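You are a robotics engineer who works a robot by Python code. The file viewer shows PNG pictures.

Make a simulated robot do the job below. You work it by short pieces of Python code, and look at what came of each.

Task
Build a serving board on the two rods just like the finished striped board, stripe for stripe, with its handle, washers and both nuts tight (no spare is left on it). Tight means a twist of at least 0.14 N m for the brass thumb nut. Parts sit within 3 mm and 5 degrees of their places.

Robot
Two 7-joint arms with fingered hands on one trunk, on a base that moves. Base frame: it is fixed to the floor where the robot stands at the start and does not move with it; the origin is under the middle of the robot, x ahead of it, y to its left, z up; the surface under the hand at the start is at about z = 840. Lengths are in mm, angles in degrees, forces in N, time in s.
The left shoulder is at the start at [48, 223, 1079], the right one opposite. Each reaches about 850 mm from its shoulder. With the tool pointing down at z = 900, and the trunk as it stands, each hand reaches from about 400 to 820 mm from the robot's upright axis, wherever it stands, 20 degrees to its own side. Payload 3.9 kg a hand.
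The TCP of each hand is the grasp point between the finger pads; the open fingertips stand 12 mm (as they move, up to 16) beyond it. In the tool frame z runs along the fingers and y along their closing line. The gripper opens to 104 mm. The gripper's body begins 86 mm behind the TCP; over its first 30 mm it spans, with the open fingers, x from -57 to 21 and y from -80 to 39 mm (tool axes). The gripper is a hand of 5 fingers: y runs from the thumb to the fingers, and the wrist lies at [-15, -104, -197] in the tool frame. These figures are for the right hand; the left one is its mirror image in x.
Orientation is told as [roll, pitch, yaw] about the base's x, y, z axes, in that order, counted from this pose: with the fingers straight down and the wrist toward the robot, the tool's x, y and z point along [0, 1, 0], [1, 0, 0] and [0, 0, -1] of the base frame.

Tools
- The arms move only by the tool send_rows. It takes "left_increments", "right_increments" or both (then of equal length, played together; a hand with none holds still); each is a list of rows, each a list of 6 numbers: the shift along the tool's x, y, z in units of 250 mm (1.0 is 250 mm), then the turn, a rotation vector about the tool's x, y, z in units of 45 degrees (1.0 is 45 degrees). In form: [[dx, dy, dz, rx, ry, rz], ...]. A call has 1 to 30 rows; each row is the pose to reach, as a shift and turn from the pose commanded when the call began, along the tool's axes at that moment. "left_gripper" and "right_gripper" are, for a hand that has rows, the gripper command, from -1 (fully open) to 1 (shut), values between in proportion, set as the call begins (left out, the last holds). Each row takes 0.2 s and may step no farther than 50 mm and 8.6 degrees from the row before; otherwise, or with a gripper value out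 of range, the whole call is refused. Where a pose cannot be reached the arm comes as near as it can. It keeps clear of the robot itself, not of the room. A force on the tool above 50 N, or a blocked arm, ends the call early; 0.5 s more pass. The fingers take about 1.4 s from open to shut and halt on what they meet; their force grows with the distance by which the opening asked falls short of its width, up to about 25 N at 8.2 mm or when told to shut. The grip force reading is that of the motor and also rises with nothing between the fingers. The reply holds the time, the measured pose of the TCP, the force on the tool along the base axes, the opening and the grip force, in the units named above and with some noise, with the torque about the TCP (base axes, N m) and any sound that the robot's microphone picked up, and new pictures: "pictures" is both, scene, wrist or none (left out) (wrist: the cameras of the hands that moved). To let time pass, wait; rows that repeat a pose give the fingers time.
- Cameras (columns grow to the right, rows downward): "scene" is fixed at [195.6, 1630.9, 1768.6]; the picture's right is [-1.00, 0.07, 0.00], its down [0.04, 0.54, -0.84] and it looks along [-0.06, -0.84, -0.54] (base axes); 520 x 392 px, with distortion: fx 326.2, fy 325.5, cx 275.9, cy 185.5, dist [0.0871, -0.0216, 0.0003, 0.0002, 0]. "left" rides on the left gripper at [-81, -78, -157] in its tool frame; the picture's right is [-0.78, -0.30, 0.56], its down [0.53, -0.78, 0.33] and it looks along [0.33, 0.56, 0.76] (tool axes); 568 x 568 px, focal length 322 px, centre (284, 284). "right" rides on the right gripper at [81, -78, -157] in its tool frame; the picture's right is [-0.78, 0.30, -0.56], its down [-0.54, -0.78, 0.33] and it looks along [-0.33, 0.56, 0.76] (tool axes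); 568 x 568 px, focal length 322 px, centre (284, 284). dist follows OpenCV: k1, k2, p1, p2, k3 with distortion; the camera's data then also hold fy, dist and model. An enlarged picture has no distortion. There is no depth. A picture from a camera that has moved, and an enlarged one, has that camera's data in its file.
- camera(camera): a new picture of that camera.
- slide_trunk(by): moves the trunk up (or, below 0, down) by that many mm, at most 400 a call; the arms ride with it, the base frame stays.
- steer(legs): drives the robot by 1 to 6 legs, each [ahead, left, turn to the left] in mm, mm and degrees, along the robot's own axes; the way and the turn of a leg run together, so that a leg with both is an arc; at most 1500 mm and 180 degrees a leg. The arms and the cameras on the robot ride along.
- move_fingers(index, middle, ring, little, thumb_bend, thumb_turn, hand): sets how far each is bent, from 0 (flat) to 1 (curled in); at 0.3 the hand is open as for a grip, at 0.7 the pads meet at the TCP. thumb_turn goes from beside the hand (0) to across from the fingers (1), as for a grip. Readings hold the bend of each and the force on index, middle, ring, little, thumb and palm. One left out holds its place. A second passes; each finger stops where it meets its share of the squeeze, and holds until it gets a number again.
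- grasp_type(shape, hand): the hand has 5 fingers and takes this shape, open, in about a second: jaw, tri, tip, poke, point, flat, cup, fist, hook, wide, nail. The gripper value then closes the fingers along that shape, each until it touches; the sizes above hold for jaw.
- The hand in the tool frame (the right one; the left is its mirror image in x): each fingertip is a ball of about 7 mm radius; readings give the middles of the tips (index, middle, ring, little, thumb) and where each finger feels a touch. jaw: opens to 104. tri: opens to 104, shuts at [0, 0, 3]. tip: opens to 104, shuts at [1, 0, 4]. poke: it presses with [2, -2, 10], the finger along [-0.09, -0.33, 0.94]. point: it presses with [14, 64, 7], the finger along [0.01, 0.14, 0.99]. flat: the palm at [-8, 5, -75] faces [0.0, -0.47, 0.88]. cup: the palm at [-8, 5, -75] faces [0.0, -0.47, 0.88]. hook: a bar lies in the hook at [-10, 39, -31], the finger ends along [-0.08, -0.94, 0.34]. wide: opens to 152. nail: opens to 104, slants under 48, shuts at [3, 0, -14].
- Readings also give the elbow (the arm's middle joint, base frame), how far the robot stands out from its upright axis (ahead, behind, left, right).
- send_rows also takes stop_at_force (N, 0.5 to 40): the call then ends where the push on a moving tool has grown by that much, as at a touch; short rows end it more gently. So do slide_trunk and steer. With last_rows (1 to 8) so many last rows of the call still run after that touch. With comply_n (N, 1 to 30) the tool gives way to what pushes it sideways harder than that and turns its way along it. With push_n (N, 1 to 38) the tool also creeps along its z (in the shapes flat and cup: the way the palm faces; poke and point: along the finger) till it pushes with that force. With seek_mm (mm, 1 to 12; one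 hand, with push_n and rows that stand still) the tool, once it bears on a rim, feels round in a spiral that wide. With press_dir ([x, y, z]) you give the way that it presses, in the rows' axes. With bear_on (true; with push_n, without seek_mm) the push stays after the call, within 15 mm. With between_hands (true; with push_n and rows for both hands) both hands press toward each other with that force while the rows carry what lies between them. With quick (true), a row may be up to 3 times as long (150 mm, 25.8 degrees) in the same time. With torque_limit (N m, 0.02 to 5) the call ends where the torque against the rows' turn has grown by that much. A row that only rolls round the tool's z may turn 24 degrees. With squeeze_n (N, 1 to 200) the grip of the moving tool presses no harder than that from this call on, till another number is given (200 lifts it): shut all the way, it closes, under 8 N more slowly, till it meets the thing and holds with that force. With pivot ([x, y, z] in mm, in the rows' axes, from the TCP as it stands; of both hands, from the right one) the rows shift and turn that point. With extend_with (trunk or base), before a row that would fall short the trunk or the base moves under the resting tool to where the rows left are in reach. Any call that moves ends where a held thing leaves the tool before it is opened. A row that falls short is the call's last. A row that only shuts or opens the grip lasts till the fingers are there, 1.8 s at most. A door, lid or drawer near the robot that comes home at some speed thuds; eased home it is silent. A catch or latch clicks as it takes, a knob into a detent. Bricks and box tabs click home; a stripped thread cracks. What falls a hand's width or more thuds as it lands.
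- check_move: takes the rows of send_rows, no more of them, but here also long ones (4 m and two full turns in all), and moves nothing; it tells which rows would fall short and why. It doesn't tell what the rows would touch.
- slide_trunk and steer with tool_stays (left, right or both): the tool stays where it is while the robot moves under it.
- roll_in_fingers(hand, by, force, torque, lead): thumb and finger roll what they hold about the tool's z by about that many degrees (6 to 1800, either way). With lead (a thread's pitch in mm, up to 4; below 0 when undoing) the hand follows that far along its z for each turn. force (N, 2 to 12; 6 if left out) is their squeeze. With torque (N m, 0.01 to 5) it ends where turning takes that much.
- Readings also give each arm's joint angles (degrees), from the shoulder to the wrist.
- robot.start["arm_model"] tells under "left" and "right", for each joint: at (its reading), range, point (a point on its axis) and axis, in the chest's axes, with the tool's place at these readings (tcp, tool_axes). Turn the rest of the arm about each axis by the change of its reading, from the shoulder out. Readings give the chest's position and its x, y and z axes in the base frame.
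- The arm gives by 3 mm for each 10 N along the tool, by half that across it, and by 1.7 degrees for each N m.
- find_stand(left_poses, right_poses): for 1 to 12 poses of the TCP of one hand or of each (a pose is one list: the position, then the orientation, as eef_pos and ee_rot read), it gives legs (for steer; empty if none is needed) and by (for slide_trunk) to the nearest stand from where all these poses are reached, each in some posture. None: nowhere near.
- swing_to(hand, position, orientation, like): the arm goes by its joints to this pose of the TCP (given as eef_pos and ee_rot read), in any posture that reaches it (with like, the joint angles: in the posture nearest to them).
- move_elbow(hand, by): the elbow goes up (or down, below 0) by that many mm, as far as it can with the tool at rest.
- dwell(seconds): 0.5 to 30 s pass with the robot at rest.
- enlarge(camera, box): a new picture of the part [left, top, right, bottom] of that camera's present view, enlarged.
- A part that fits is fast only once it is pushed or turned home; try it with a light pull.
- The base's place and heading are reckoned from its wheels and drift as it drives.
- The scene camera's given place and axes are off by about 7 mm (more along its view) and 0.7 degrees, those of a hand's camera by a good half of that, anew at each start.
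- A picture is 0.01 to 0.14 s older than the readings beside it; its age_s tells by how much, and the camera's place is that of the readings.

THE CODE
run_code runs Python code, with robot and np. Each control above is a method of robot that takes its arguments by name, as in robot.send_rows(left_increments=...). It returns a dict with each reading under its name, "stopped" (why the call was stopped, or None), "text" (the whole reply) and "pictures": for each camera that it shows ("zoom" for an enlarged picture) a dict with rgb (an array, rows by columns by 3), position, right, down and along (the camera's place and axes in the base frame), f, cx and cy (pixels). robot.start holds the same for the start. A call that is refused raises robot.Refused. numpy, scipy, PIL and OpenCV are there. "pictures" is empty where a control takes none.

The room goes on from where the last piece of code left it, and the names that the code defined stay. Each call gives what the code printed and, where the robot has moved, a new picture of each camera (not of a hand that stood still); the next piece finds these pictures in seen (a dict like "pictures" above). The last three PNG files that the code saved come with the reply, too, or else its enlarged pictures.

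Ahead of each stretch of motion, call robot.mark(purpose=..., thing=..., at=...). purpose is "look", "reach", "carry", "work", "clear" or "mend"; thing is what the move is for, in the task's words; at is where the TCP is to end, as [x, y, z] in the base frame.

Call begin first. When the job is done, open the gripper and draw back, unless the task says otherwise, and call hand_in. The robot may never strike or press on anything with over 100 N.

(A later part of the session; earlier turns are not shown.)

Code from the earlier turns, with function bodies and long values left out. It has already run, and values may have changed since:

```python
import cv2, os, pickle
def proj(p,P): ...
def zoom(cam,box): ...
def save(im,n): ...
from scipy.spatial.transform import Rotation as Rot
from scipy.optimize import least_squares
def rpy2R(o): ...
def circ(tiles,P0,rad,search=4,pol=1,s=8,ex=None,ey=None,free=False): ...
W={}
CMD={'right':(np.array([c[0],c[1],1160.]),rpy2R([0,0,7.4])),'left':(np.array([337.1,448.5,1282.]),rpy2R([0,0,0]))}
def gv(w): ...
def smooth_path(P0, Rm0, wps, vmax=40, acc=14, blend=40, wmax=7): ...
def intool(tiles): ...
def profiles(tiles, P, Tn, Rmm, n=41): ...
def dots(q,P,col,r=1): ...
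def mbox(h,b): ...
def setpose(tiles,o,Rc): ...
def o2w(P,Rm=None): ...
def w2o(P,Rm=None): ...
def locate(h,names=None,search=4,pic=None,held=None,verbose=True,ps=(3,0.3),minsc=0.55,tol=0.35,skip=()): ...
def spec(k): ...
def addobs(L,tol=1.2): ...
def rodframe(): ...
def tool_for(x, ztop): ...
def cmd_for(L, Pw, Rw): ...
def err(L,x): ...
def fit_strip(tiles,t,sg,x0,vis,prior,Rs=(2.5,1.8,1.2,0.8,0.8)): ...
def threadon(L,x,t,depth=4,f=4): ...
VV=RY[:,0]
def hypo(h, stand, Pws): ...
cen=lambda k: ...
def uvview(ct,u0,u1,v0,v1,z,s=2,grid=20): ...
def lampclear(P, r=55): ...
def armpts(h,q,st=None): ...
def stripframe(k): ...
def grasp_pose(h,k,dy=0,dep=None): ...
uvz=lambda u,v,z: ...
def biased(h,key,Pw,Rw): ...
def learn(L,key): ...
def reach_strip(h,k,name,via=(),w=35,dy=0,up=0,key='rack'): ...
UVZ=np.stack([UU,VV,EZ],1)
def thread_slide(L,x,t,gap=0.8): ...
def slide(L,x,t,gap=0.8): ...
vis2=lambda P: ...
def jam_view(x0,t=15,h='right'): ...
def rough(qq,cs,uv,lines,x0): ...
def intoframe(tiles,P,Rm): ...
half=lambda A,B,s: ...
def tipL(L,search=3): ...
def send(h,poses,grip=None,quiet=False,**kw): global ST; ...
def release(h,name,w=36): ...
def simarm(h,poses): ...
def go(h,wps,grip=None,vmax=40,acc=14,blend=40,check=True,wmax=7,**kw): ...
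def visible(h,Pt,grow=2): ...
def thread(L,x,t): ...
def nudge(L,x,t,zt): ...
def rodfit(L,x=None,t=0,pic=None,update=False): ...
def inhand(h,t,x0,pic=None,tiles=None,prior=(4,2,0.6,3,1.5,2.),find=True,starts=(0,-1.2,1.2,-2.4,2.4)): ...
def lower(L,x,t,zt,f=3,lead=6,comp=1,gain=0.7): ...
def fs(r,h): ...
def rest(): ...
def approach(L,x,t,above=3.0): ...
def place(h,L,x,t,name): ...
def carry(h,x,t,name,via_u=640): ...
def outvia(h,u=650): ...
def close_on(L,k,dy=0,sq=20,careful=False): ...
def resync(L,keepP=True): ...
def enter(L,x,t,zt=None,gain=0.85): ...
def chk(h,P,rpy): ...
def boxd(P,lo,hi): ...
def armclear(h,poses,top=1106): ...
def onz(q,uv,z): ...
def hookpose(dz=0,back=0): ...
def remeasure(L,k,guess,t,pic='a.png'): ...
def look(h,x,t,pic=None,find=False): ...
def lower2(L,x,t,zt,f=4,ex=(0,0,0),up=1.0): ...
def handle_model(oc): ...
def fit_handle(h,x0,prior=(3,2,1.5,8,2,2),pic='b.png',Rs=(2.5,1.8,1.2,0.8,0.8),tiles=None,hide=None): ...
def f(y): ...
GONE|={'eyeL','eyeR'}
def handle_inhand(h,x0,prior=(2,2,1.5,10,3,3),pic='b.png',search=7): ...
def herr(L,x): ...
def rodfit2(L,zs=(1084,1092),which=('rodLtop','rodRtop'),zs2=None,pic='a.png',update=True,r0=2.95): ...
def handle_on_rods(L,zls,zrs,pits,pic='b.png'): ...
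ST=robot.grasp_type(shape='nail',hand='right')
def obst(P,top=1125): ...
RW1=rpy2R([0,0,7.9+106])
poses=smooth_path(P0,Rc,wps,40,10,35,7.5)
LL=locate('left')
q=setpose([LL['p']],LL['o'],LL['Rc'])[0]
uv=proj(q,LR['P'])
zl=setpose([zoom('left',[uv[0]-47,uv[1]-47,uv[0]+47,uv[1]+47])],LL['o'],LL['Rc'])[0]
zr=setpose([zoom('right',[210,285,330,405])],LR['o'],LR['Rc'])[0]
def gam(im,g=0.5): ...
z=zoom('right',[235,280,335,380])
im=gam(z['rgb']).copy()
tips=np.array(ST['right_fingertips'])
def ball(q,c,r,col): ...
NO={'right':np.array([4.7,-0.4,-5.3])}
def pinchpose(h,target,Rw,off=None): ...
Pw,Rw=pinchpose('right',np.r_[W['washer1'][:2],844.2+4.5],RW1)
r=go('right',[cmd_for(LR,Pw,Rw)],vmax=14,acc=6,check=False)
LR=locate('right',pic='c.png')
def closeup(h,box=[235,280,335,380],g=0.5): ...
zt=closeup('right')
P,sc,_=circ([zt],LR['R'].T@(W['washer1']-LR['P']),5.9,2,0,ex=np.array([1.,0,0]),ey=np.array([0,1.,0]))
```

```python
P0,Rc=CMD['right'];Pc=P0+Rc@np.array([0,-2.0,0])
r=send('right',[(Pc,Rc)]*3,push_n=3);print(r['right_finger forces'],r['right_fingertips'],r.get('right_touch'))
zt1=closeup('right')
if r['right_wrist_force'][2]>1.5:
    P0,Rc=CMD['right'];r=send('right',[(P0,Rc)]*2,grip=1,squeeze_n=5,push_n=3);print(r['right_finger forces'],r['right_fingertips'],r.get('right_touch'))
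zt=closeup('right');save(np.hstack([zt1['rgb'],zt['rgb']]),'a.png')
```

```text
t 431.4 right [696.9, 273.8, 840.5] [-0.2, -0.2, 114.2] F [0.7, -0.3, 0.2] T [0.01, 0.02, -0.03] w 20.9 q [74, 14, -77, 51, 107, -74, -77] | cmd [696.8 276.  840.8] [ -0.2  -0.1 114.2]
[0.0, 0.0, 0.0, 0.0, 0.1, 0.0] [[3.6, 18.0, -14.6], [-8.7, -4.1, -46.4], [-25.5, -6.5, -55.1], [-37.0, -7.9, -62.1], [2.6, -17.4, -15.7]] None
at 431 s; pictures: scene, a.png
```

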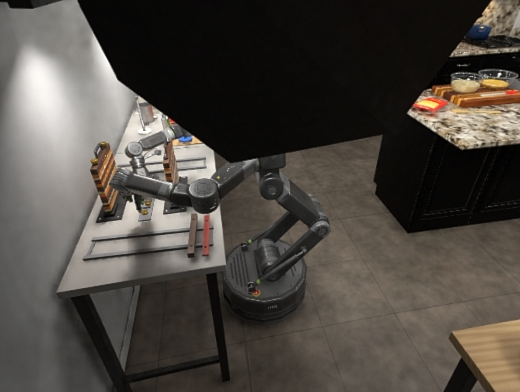

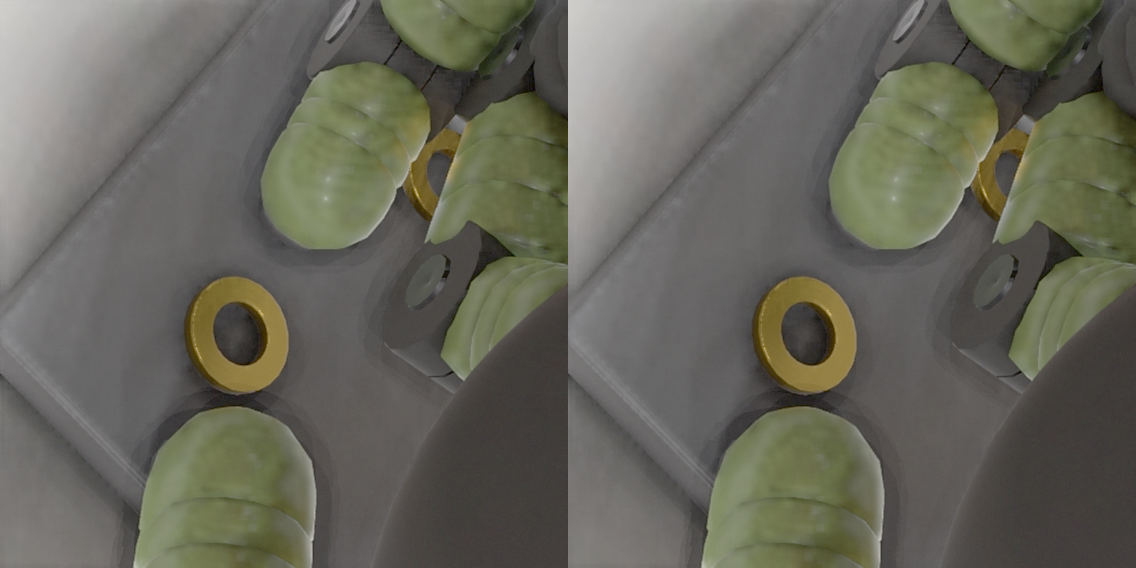

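```python
P0,Rc=CMD['right'];r=send('right',[(P0,Rc)]*4,push_n=3);print(r['right_finger forces'],r['right_fingertips'],r.get('right_touch'))
zt1=closeup('right');zt=zt1
if r['right_wrist_force'][2]>1.5:
    P0,Rc=CMD['right'];r=send('right',[(P0,Rc)]*2,grip=1,squeeze_n=5,push_n=3);print(r['right_finger forces'],r['right_fingertips'],r.get('right_touch'))
    zt=closeup('right')
save(np.hstack([zt1['rgb'],zt['rgb']]),'a.png')
```

```text
t 432.5 right [696.2, 276.0, 838.6] [-0.3, -0.3, 114.2] F [-0.5, 0.2, 3.6] T [-0.02, 0.03, -0.01] w 20.5 q [74, 14, -77, 50, 107, -74, -78] | cmd [696.6 277.3 838.3] [ -0.3  -0.2 114.1]
[2.4, 0.0, 0.0, 0.0, 1.4, 0.0] [[2.8, 16.4, -13.6], [-8.7, -4.1, -46.4], [-25.5, -6.5, -55.1], [-37.0, -7.9, -62.1], [2.6, -17.4, -15.7]] [[6.0, 14.1, -6.4], None, None, None, [1.5, -17.7, -6.7]]
t 433.5 right [696.6, 276.3, 838.3] [-0.3, -0.4, 114.2] F [-0.2, 1.7, 5.4] T [0.0, 0.07, 0.0] w 6.6 q [74, 13, -77, 50, 107, -74, -78] | cmd [697.1 278.1 839. ] [ -0.3  -0.2 114. ]
[6.4, 0.0, 0.0, 0.0, 2.1, 0.0] [[3.3, 9.3, -13.3], [-8.7, -4.1, -46.4], [-25.5, -6.5, -55.1], [-37.0, -7.9, -62.1], [1.8, -11.4, -15.8]] [[4.9, 9.1, -6.4], None, None, None, [2.6, -6.8, -6.6]]
at 433 s; pictures: scene, right, a.png
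```

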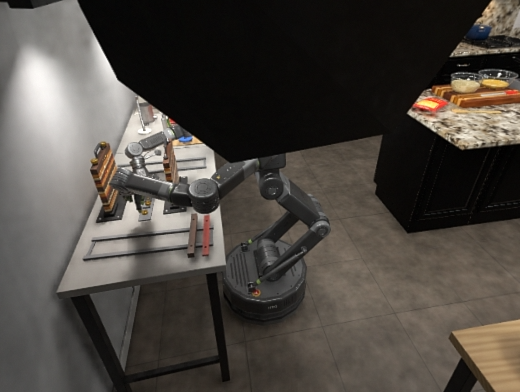

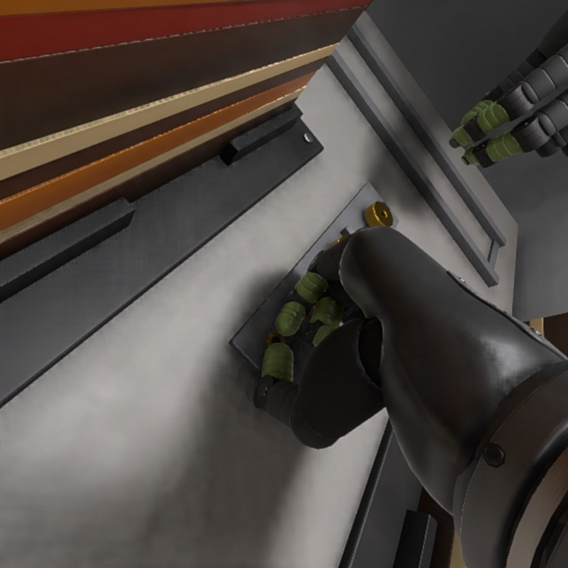

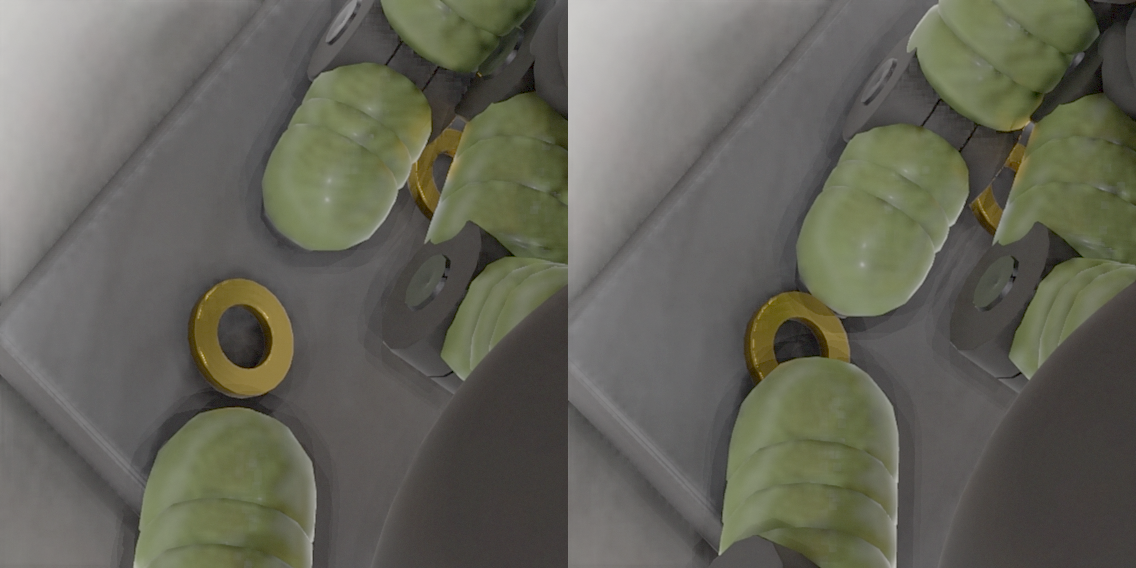

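```python
P0,Rc=CMD['right'];r=send('right',[(P0,Rc)]*3,push_n=2.5);print(r['right_finger forces'],r['right_fingertips'],r.get('right_touch'),r['right_gripper_force'])
zt=closeup('right');save(np.hstack([zt['rgb'],gam(zoom('left',[245,130,339,224])['rgb'])]),'a.png')
```

```text
t 434.6 right [696.3, 275.4, 839.6] [-0.3, -0.4, 114.2] F [1.4, 0.1, 2.9] T [0.03, 0.04, -0.01] w 5.8 q [74, 14, -77, 50, 107, -74, -77] | cmd [696.  276.9 839.6] [ -0.2  -0.3 114.1]
[7.2, 0.1, 0.0, 0.0, 4.1, 0.0] [[4.3, 9.7, -14.3], [-9.0, -3.4, -55.5], [-25.0, -7.1, -63.3], [-35.6, -6.7, -68.1], [3.6, -12.9, -14.7]] [[5.0, 7.3, -7.2], None, None, None, [4.2, -8.1, -7.5]] 5.0
at 435 s; pictures: scene, a.png
```

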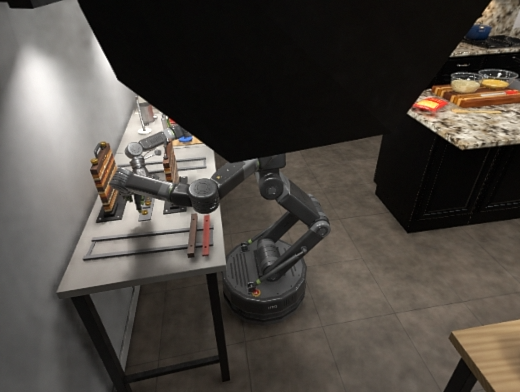

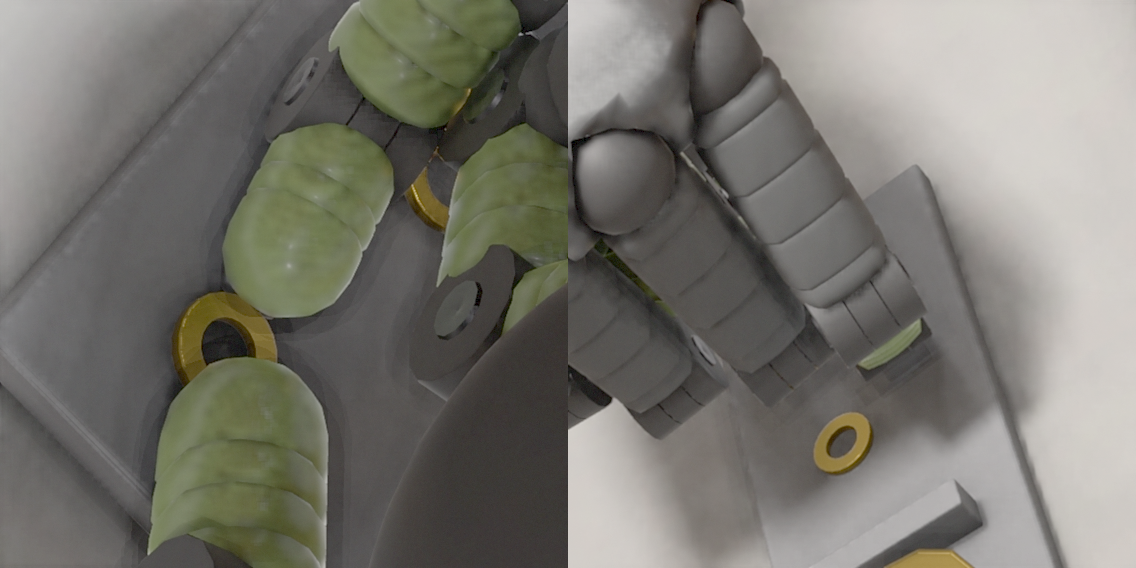

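```python
robot.mark(purpose='carry',thing='washer',at=w2o(W['rodRtop']).round(1).tolist())
P0,Rc=CMD['right'];r=send('right',[(P0+[0,0,z_],Rc) for z_ in (4,12,20,28)]);print(r['right_finger forces'],r['right_fingertips'],r.get('right_touch'),r['right_gripper_force'])
zt=closeup('right');save(np.hstack([zt['rgb'],gam(zoom('left',[235,110,329,204])['rgb'])]),'a.png')
```

```text
t 435.8 right [696.6, 274.9, 866.1] [-0.3, -0.2, 114.2] F [-0.5, 0.5, -0.1] T [0.01, 0.02, 0.01] w 5.2 q [76, 15, -76, 53, 107, -76, -75] | cmd [696.  276.9 867.6] [ -0.2  -0.3 114.1]
[3.7, 0.0, 0.1, 0.0, 3.6, 0.0] [[4.3, 9.2, -13.8], [-8.8, -2.8, -57.2], [-24.5, -4.5, -64.0], [-36.6, -5.4, -68.8], [3.6, -12.1, -14.4]] [[3.1, 3.2, -8.0], None, None, None, [3.7, -7.1, -7.9]] 5.0
at 436 s; pictures: scene, right, a.png
```

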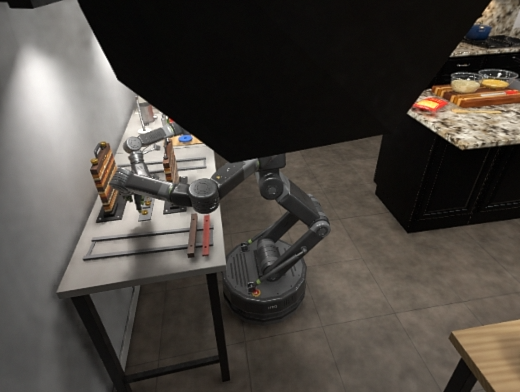

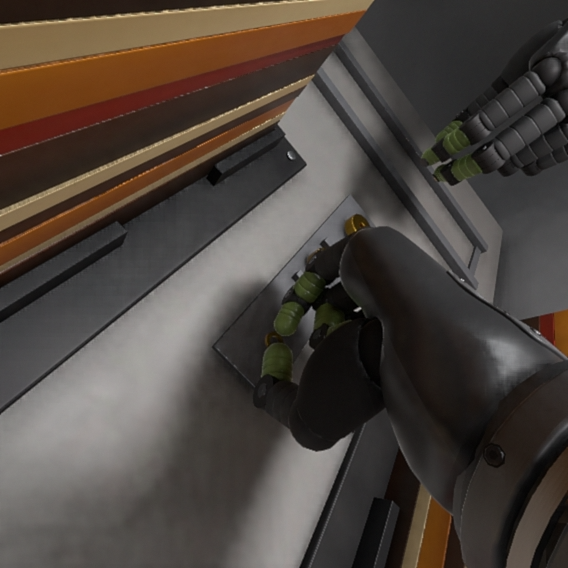

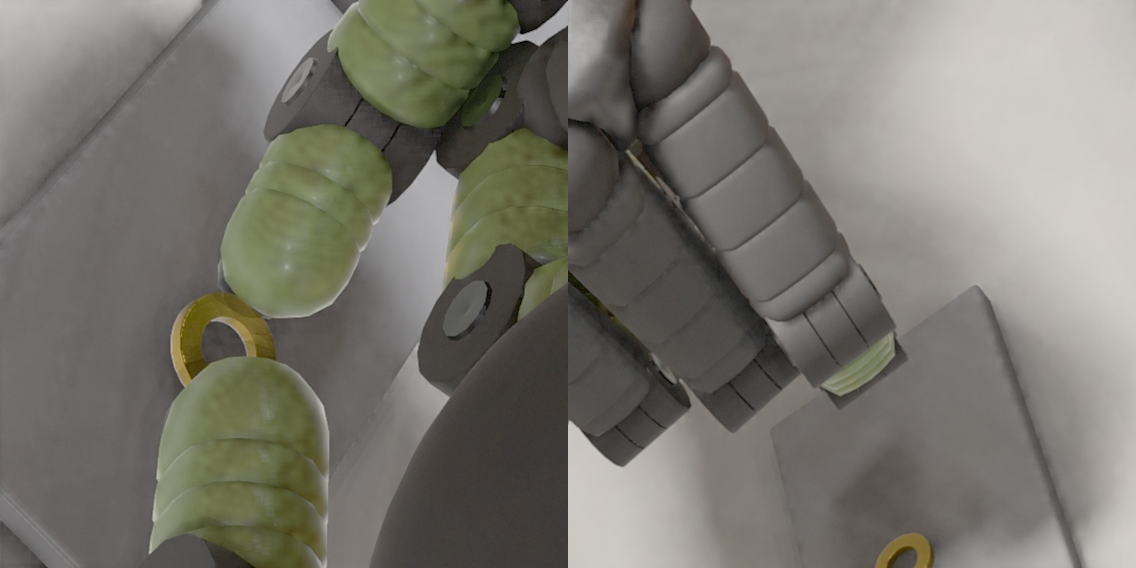

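```python
def occl(h,Pt,o,grow=1.0):
    # points (tool frame) hidden by index or thumb
    tips=np.array(ST[h+'_fingertips'])+TOFF[h];hid=np.zeros(len(Pt),bool);nail=ST[h+'_shape']=='nail'
    for i,r_,d in ((0,7.0,[0,0.9,-0.43] if nail else [0,0.7,-0.7]),(4,8.0,[0,-0.8,-0.6] if nail else [0,-0.38,-0.92])):
        for s_ in (0,5,10,15,20,26):
            c=tips[i]+s_*np.array(d);v=Pt-o;D=np.linalg.norm(v,axis=1);v=v/D[:,None];t=v@(c-o)
            hid|=(np.linalg.norm(np.cross(v,c-o),axis=1)<r_+grow)&(t<D+2)
    return hid
TOFF={'right':np.array([1.6,-0.7,1.2]),'left':np.array([0.3,-1.2,1.2])}
def fit_ring(h,x0,prior,rings,zt=None,Rs=(1.2,0.8,0.6,0.6),pic='a.png',g=0.5):
    # x: centre of the top face in the tool, tilt about x and y; rings: (radius,depth,side) side -1 far half, +1 near half, 0 all
    zt=zt or closeup(h,g=g);o=zt['position'];x=np.array(x0,float);x00=x.copy();M=[];Tm=[];G=[]
    for gi,(r_,dz,side) in enumerate(rings):
        for a in np.linspace(0,2*np.pi,int(r_*10),endpoint=False):
            d=np.array([np.cos(a),np.sin(a),0]);c=d[:2]@(o-x[:3])[:2]/np.linalg.norm((o-x[:3])[:2])
            if side*c<-0.0 and side:continue
            M.append(r_*d+[0,0,dz]);Tm.append([-d[1],d[0],0]);G.append(gi)
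    M=np.array(M);Tm=np.array(Tm,float);G=np.array(G);rot=lambda y:Rot.from_rotvec(np.radians([y[3],y[4],0])).as_matrix();tf=lambda y:M@rot(y).T+y[:3]
    src=dict(zt);src.pop('blur',None);src['rgb']=zt['rgb'].copy()
    for Rmm in Rs:
        P=tf(x);T=Tm@rot(x).T;v=~occl(h,P,o);off,ok,N,b=profiles([src],P,T,Rmm);ok&=v
        Q=P+off[:,None]*N;n=np.cross(T,Q-o);n/=np.linalg.norm(n,axis=1)[:,None];m=ok.sum()
        def loss(z):
            r=np.vstack([np.log1p(z),1/(1+z),-1/(1+z)**2]);r[0,m:]=z[m:];r[1,m:]=1;r[2,m:]=0;return r
        s=least_squares(lambda y:np.r_[((tf(y)[ok]-o)*n[ok]).sum(1)/0.08,(y-x00)/prior],x,loss=loss,f_scale=1.5);x=s.x
    e=s.fun[:m]*0.08;print('   ring',x.round(2),'inl',{int(g_):(int((abs(e[G[ok]==g_])<0.15).sum()),int((v&(G==g_)).sum())) for g_ in set(G[ok])})
    q=dict(zt);q['rgb']=zt['rgb'].copy();dots(q,tf(x)[v],(0,0,255),1.5);dots(q,Q[ok],(0,255,0),1);fit_ring.q=q
    if pic:save(cv2.resize(q['rgb'],None,fx=1.6,fy=1.6),pic)
    return x
WR=[(5.95,0,-1),(5.95,1.6,1),(3.2,0,1),(3.2,1.6,-1)]
zt=closeup('right',[240,300,320,380])
P,sc,_=circ([zt],np.array([4.5,-2.5,-6.5]),5.95,2,0,ex=np.array([1.,0,0]),ey=np.array([0,1.,0]));print(P,sc)
xw=fit_ring('right',np.r_[P,0,0],[2,2,0.3,6,6],WR,zt)
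```

```text
[ 6.48723437 -2.86395203 -6.5       ] 0.3911531224042986
   ring [ 5.94 -2.47 -6.37  2.58  2.1 ] inl {0: (9, 10), 1: (11, 14), 2: (0, 5), 3: (6, 7)}
at 436 s; pictures: a.png
```

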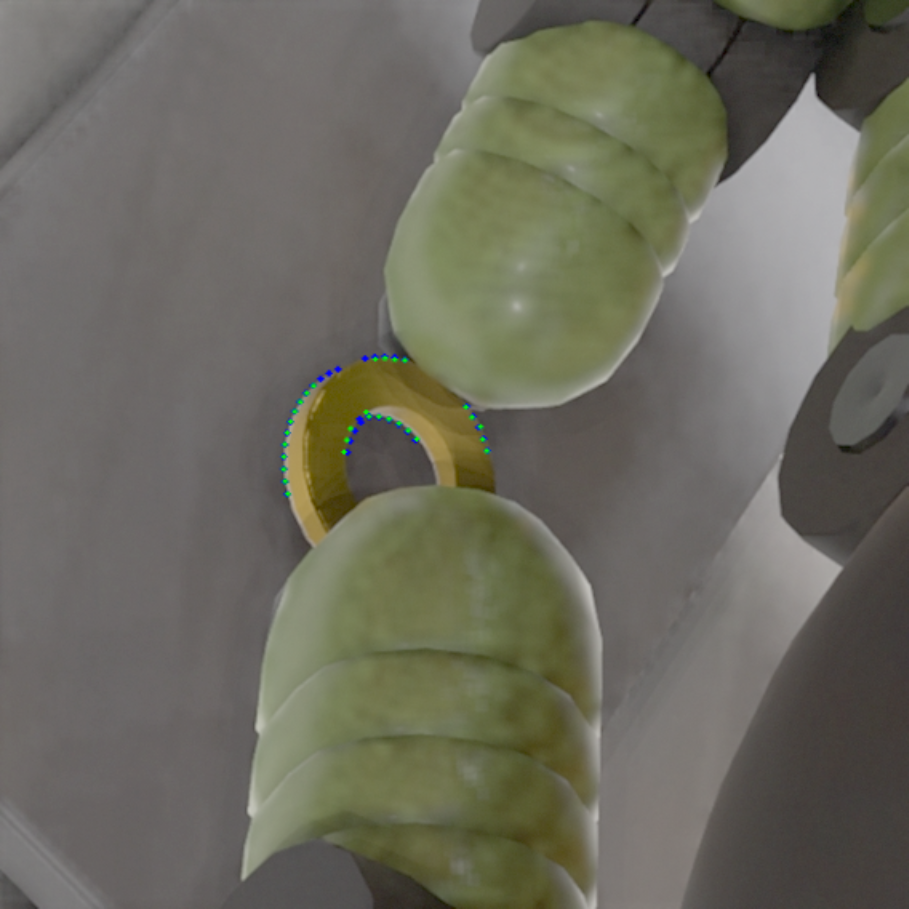

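```python
RR1=rpy2R([0,0,7.9+35]);P0,Rc=CMD['right']
Pw,Rw=pinchpose('right',W['rodRtop']+[0,0,18+1.6],RR1,xw[:3]);tg=w2o(Pw-np.array([0,-1.5,0]),Rw)
wps=[(np.r_[P0[:2],1010],Rc),(w2o(uvz(700,135,1138)),rpy2R([0,0,78])),(tg[0]+[0,0,18],tg[1]),tg]
poses=smooth_path(P0,Rc,wps,38,8,35,7);print(len(poses));A=armclear('right',poses,1125);print(A[:,2:5].min(0).round(),A[-1].round())
r=go('right',wps,vmax=38,acc=8,blend=35,wmax=7);print(r['right_finger forces'],r['right_elbow'])
LR=locate('right',pic='c.png');zt=closeup('right',[225,295,325,395],0.7);xw=fit_ring('right',xw,[1,1,0.3,6,6],WR,zt)
print('tip in tool',(LR['R'].T@(W['rodRtop']-LR['P'])).round(2))
```

```text
19
[84. 90. 54.] [   0.    0.  202.  202.  176.  450. -233. 1240.  109.   43.  -80.  117.   86.  -75.   43.]
t 440.8 right [586.9, 201.0, 1115.9] [-0.3, 0.1, 43.0] F [0.3, -0.3, -0.1] T [0.03, 0.0, -0.01] w 5.3 q [108, 44, -80, 117, 85, -75, 42] | cmd [ 587.3  203.2 1117.7] [ 0.   0.  42.9]
[3.7, 0.0, 0.0, 0.1, 3.8, 0.1] [473.7, -174.5, 1241.8]
right located: tool [ 586.58  199.83 1115.47] [-0.21  0.04 42.96] shift [ 0.   -1.8  -0.59] [ 0.02  0.01 -0.11] n 2 sd [0.64 0.87 0.35 0.09 0.08 0.06] rms 0.03 out []
   ring [ 5.69 -2.85 -6.24 -5.85  1.23] inl {0: (2, 5), 1: (16, 18), 2: (0, 8), 3: (8, 9)}
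tip in tool [ 5.83 -1.9  11.02]
at 441 s; pictures: scene, right, c.png, a.png
```

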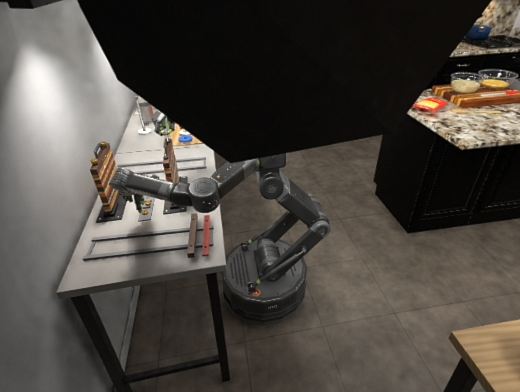

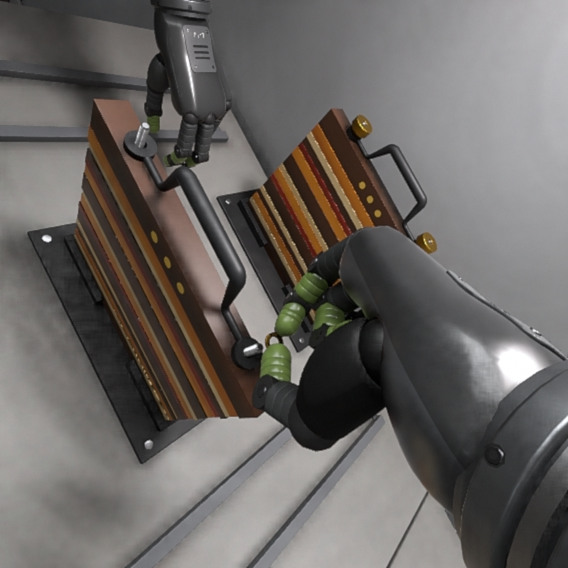

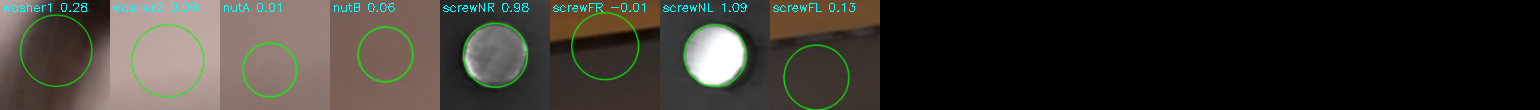

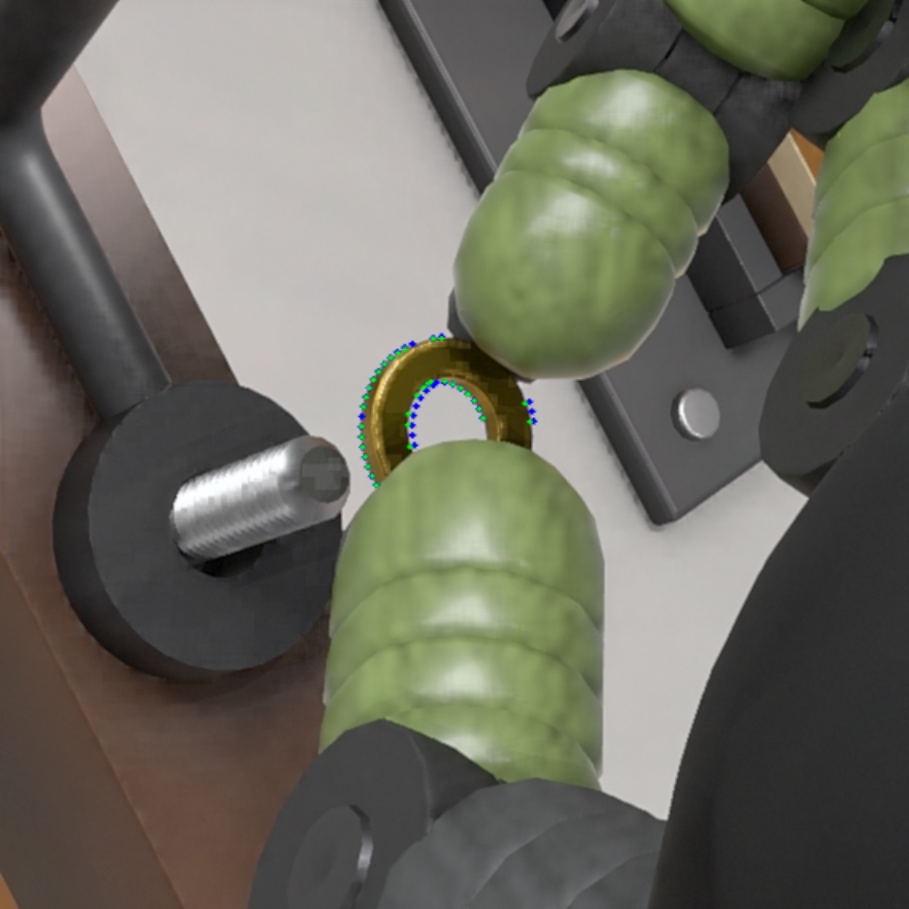

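```python
GONE.add('washer1')
WR=[(5.95,0,-1),(5.95,1.5,1),(3.35,0,1),(3.35,1.5,-1)]
xw=fit_ring('right',np.r_[xw[:2],-6.4,0,0],[1,1,0.2,4,4],WR,zt,pic=None)
tp=LR['R'].T@(W['rodRtop']-LR['P'])
P,sc,im=circ([zt],tp,2.05,2,0,s=24,ex=np.array([1.,0,0]),ey=np.array([0,1.,0]),free=True);print('tip',P.round(2),sc,circ.r)
q=fit_ring.q;an=np.linspace(0,6.28,24)[:,None];dots(q,P+2.05*np.c_[np.cos(an),np.sin(an),0*an],(255,0,0),1)
for dz in (5,10,15):dots(q,P+[0,0,dz]+2.9*np.c_[np.cos(an),np.sin(an),0*an],(255,255,0),0.8)
save(cv2.resize(q['rgb'],None,fx=1.6,fy=1.6),'a.png');PL,_=tipL(LR)
```

```text
ring [ 5.79 -2.96 -6.33 -2.86 -0.06] inl {0: (4, 6), 1: (17, 18), 2: (7, 9), 3: (9, 9)}
tip [ 5.57 -2.29 11.02] 0.7682106494903564 2.2209463397099367
   tip rodLtop [-0.1 -1.2  0. ] score 0.92 r 2.03
at 441 s; pictures: a.png
```

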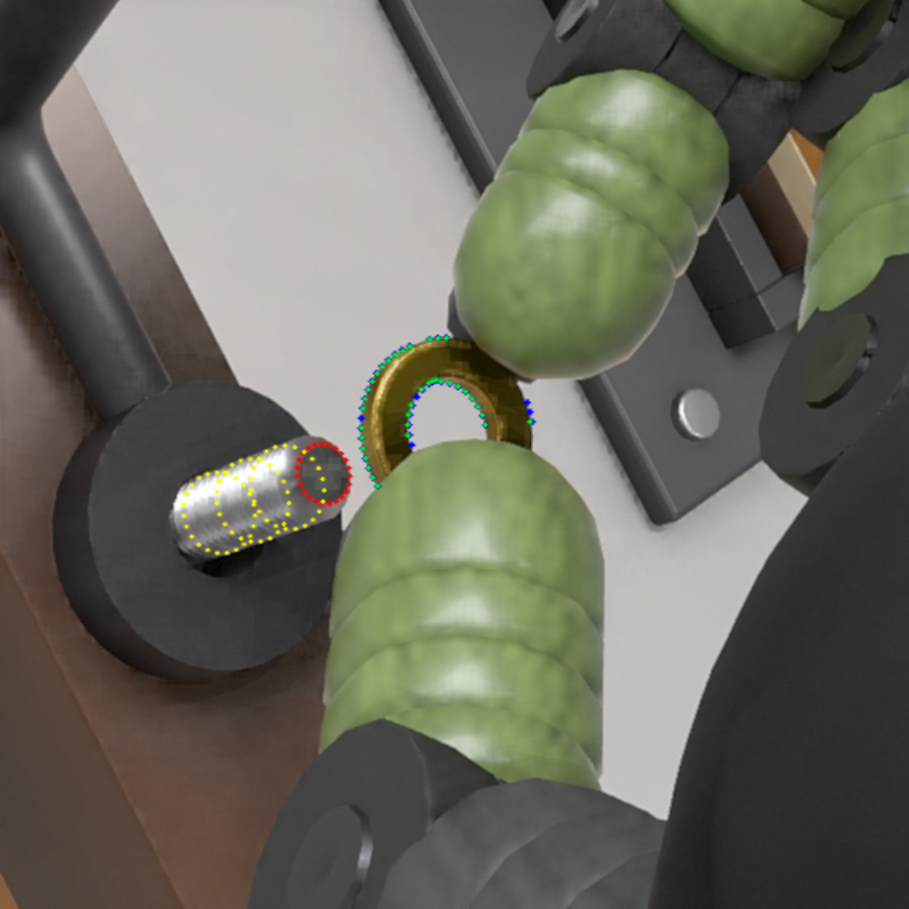

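```python
tp=np.array([5.4,-2.1,11.4]);TIPW=LR['P']+LR['R']@tp
d=tp-(xw[:3]+[0,0,1.5]);d[2]-=2.2
P0,Rc=CMD['right'];tg=(P0+LR['R']@d,Rc)
r=send('right',smooth_path(P0,Rc,[tg],vmax=7,acc=5))
LR=locate('right');zt=closeup('right',[230,295,324,389],0.7);xw=fit_ring('right',np.r_[xw[:2],-6.4,0,0],[1,1,0.2,4,4],WR,zt,pic=None)
tp=LR['R'].T@(TIPW-LR['P']);print('tip in tool',tp.round(2),'err',(tp-xw[:3]-[0,0,1.5]).round(2))
def showrod(q,P,L,pic='a.png'):
    an=np.linspace(0,6.28,24)[:,None];C=np.c_[np.cos(an),np.sin(an),0*an];dn=L['R'].T@[0,0,-1]
    dots(q,P+2.05*C,(255,0,0),1)
    for dz in (8,15):dots(q,P+dn*dz+2.9*C,(255,255,0),0.8)
    save(cv2.resize(q['rgb'],None,fx=1.6,fy=1.6),pic)
showrod(fit_ring.q,tp,LR)
```

```text
t 442.0 right [588.2, 202.4, 1100.5] [-0.4, 0.2, 43.0] F [0.1, -0.6, 0.0] T [-0.01, 0.02, 0.01] w 5.1 q [106, 44, -81, 118, 83, -74, 43] | cmd [ 588.2  203.5 1103.6] [ 0.   0.  42.9]
right located: tool [ 587.89  200.69 1101.1 ] [-0.25  0.06 42.96] shift [-0.31 -0.66 -0.09] [ 0.02  0.01 -0.09] n 2 sd [0.61 0.75 0.32 0.08 0.08 0.06] rms 0.02 out []
   ring [ 5.74 -2.7  -6.35  0.25  0.07] inl {0: (14, 17), 1: (10, 15), 2: (6, 7), 3: (5, 7)}
tip in tool [ 5.6  -3.66 -2.97] err [-0.14 -0.95  1.88]
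at 442 s; pictures: scene, right, a.png
```

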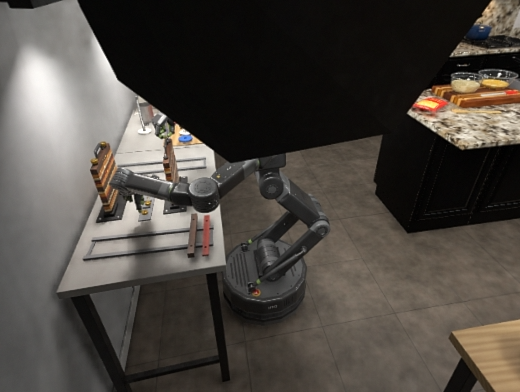

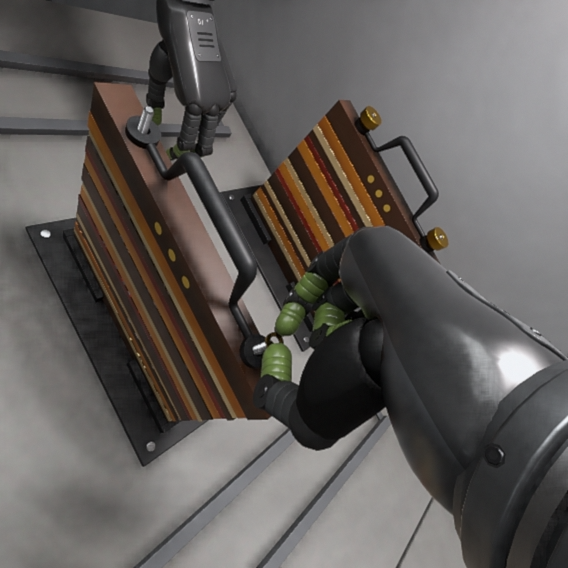

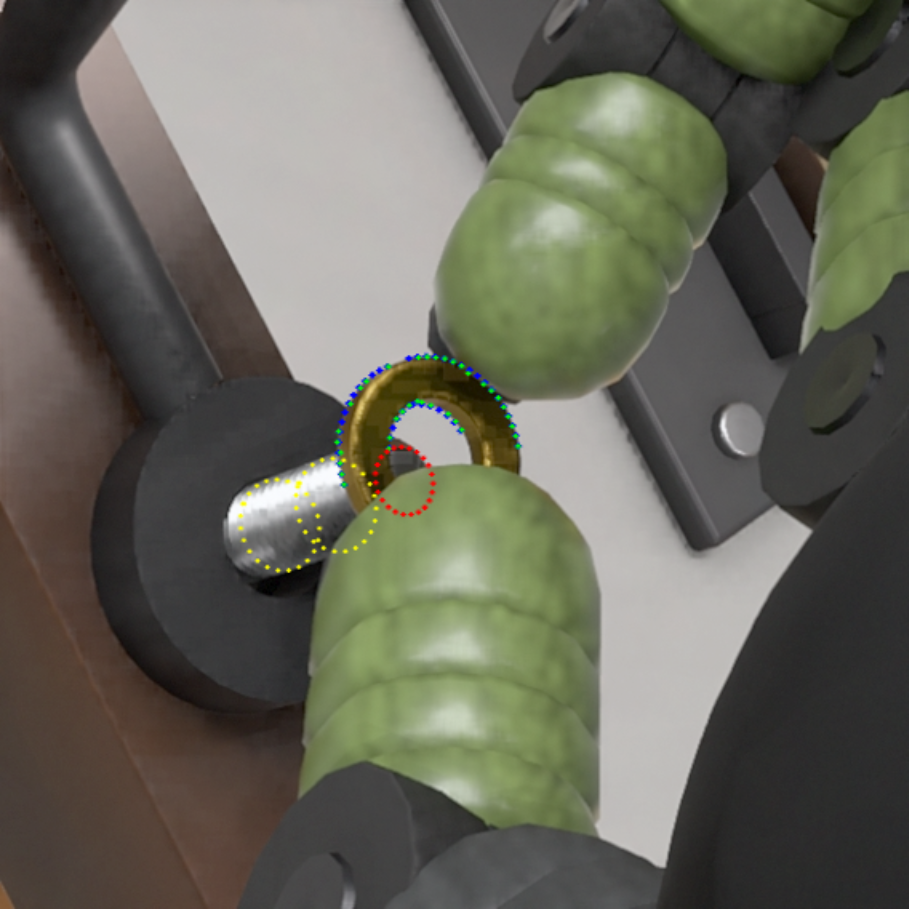

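```python
def wlook(h,xw,TIPW,pic='a.png'):
    L=locate(h,verbose=False);zt=closeup(h,[230,295,324,389],0.7);xw=fit_ring(h,np.r_[xw[:3],0,0],[1,1,0.05,4,4],WR,zt,pic=None)
    tp=L['R'].T@(TIPW-L['P']);e=tp-xw[:3]-[0,0,1.5];print('   tip - washer bottom',e.round(2));showrod(fit_ring.q,tp,L,pic);return L,xw,e
P0,Rc=CMD['right'];r=send('right',[(P0+LR['R']@np.array([-0.14,-0.9,0.5]),Rc)])
LR,xw,e=wlook('right',xw,TIPW)
if np.linalg.norm(e[:2])<0.55:
    P0,Rc=CMD['right'];d=LR['R']@np.r_[e[:2]*0.6,0]
    r=send('right',[(P0+d-[0,0,z_],Rc) for z_ in (e[2],e[2]+2,e[2]+4,e[2]+5.5)],stop_at_force=1.5);print(r['right_finger forces'])
    LR,xw,e=wlook('right',xw,TIPW,'b.png')
```

```text
t 442.3 right [588.3, 202.4, 1100.5] [-0.3, 0.2, 43.0] F [0.4, 0.1, 0.3] T [0.0, 0.01, -0.03] w 5.1 q [106, 44, -81, 118, 83, -74, 43] | cmd [ 587.6  202.7 1103.1] [ 0.   0.  42.9]
   ring [ 5.72 -2.73 -6.35 -0.41  0.5 ] inl {0: (14, 17), 1: (11, 15), 2: (5, 7), 3: (6, 7)}
   tip - washer bottom [-0.12 -1.    1.77]
at 442 s; pictures: scene, a.png
```

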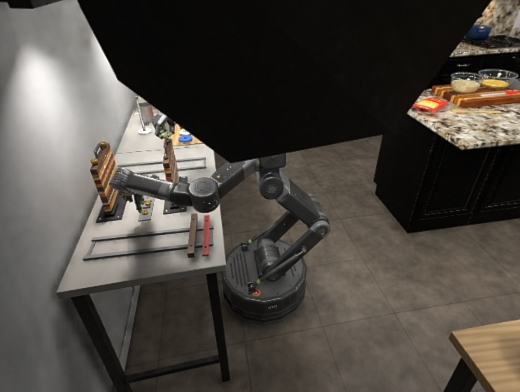

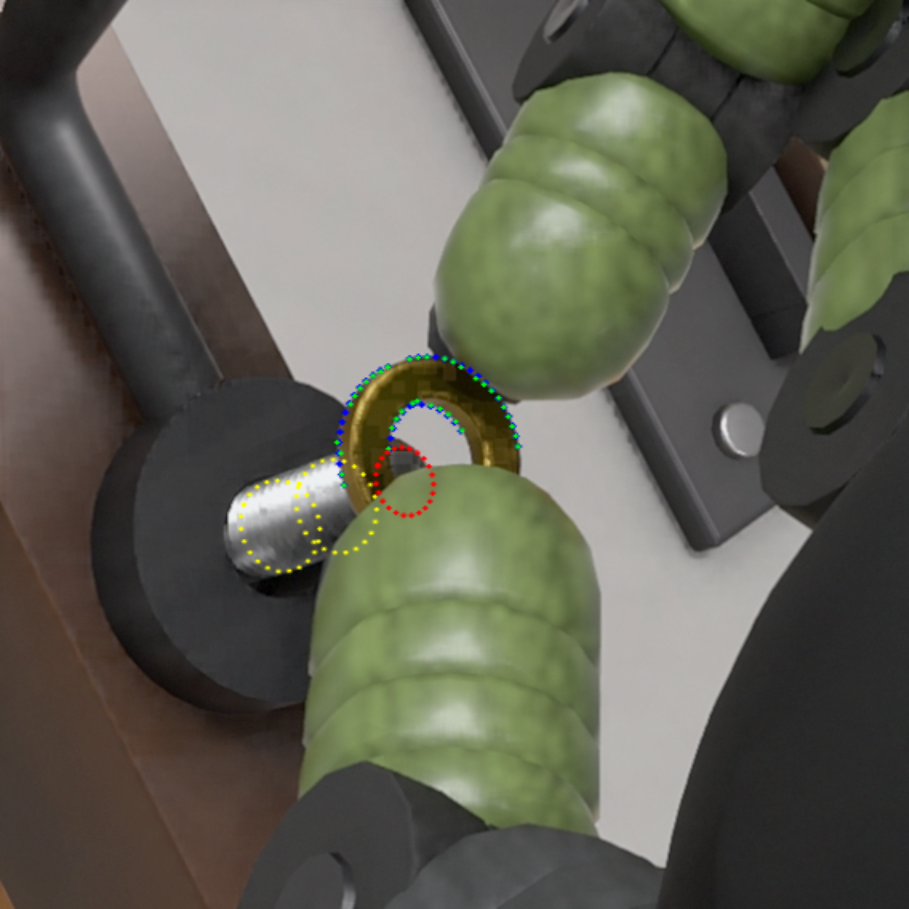

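```python
LR,xw,e=wlook('right',xw,TIPW)
```

```text
ring [ 5.73 -2.72 -6.34  0.33 -0.39] inl {0: (14, 17), 1: (13, 15), 2: (6, 7), 3: (5, 7)}
   tip - washer bottom [-0.12 -1.01  1.77]
at 442 s; pictures: a.png
```

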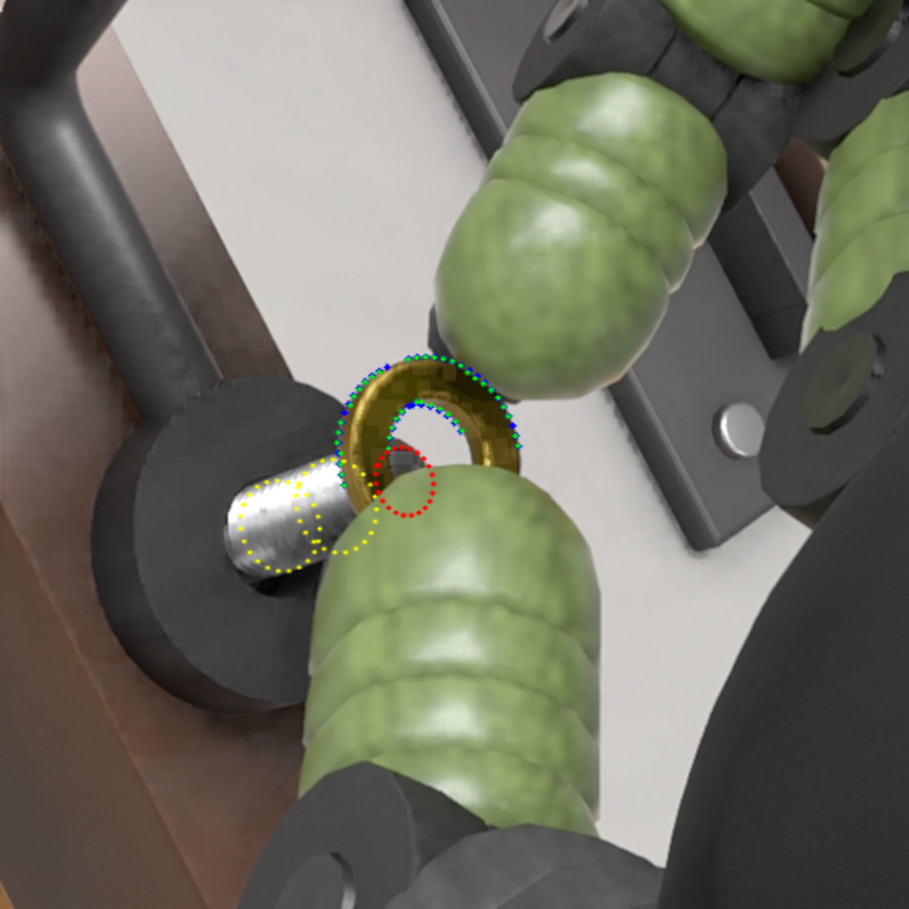

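```python
P0,Rc=CMD['right'];r=send('right',[(P0+LR['R']@np.array([-0.05,-0.8,0.3]),Rc)]*2)
LR,xw,e=wlook('right',xw,TIPW)
if np.linalg.norm(e[:2])<0.55:
    P0,Rc=CMD['right'];d=LR['R']@np.r_[e[:2]*0.6,0]
    r=send('right',[(P0+d-[0,0,z_],Rc) for z_ in (e[2],e[2]+2,e[2]+4,e[2]+5.5)],stop_at_force=1.5);print(r['right_finger forces'])
    LR,xw,e=wlook('right',xw,TIPW,'b.png')
```

```text
t 442.8 right [586.7, 200.3, 1100.8] [-0.3, 0.1, 43.0] F [0.4, 0.6, 0.0] T [0.01, -0.03, 0.01] w 5.1 q [106, 44, -81, 119, 83, -74, 43] | cmd [ 587.1  202.2 1102.8] [ 0.   0.  42.9]
   ring [ 5.7  -2.67 -6.34  0.41  0.15] inl {0: (10, 17), 1: (10, 15), 2: (6, 7), 3: (6, 7)}
   tip - washer bottom [1.06 0.58 1.39]
at 443 s; pictures: scene, a.png
```

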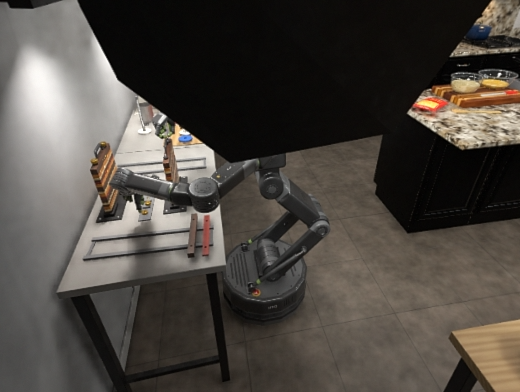

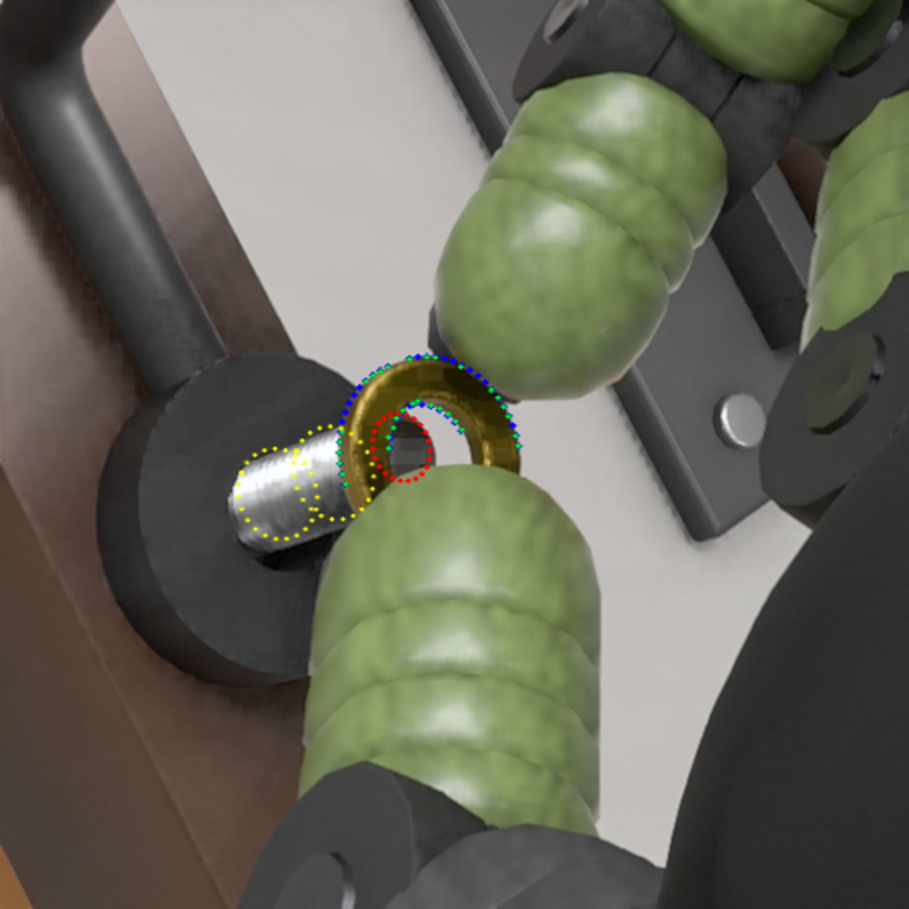

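```python
P0,Rc=CMD['right'];d=0.45*VV
r=send('right',[(P0+d-[0,0,z_],Rc) for z_ in (0.8,2.0,3.5,5.0,6.3)],stop_at_force=1.5);print(r['right_finger forces'])
LR,xw,e=wlook('right',xw,TIPW,'b.png')
```

```text
t 444.1 right [585.1, 200.0, 1094.8] [-0.3, 0.1, 43.0] F [0.3, 0.5, 0.0] T [-0.02, 0.01, 0.01] w 5.2 q [105, 44, -81, 119, 82, -74, 44] | cmd [ 587.   202.6 1096.5] [ 0.   0.  42.9]
[4.3, 0.1, 0.0, 0.0, 4.1, 0.0]
   ring [ 5.27 -2.42 -6.34  1.49  7.44] inl {0: (10, 17), 1: (10, 15), 2: (5, 7), 3: (0, 7)}
   tip - washer bottom [ 0.04 -0.1  -5.02]
at 444 s; pictures: scene, right, b.png
```

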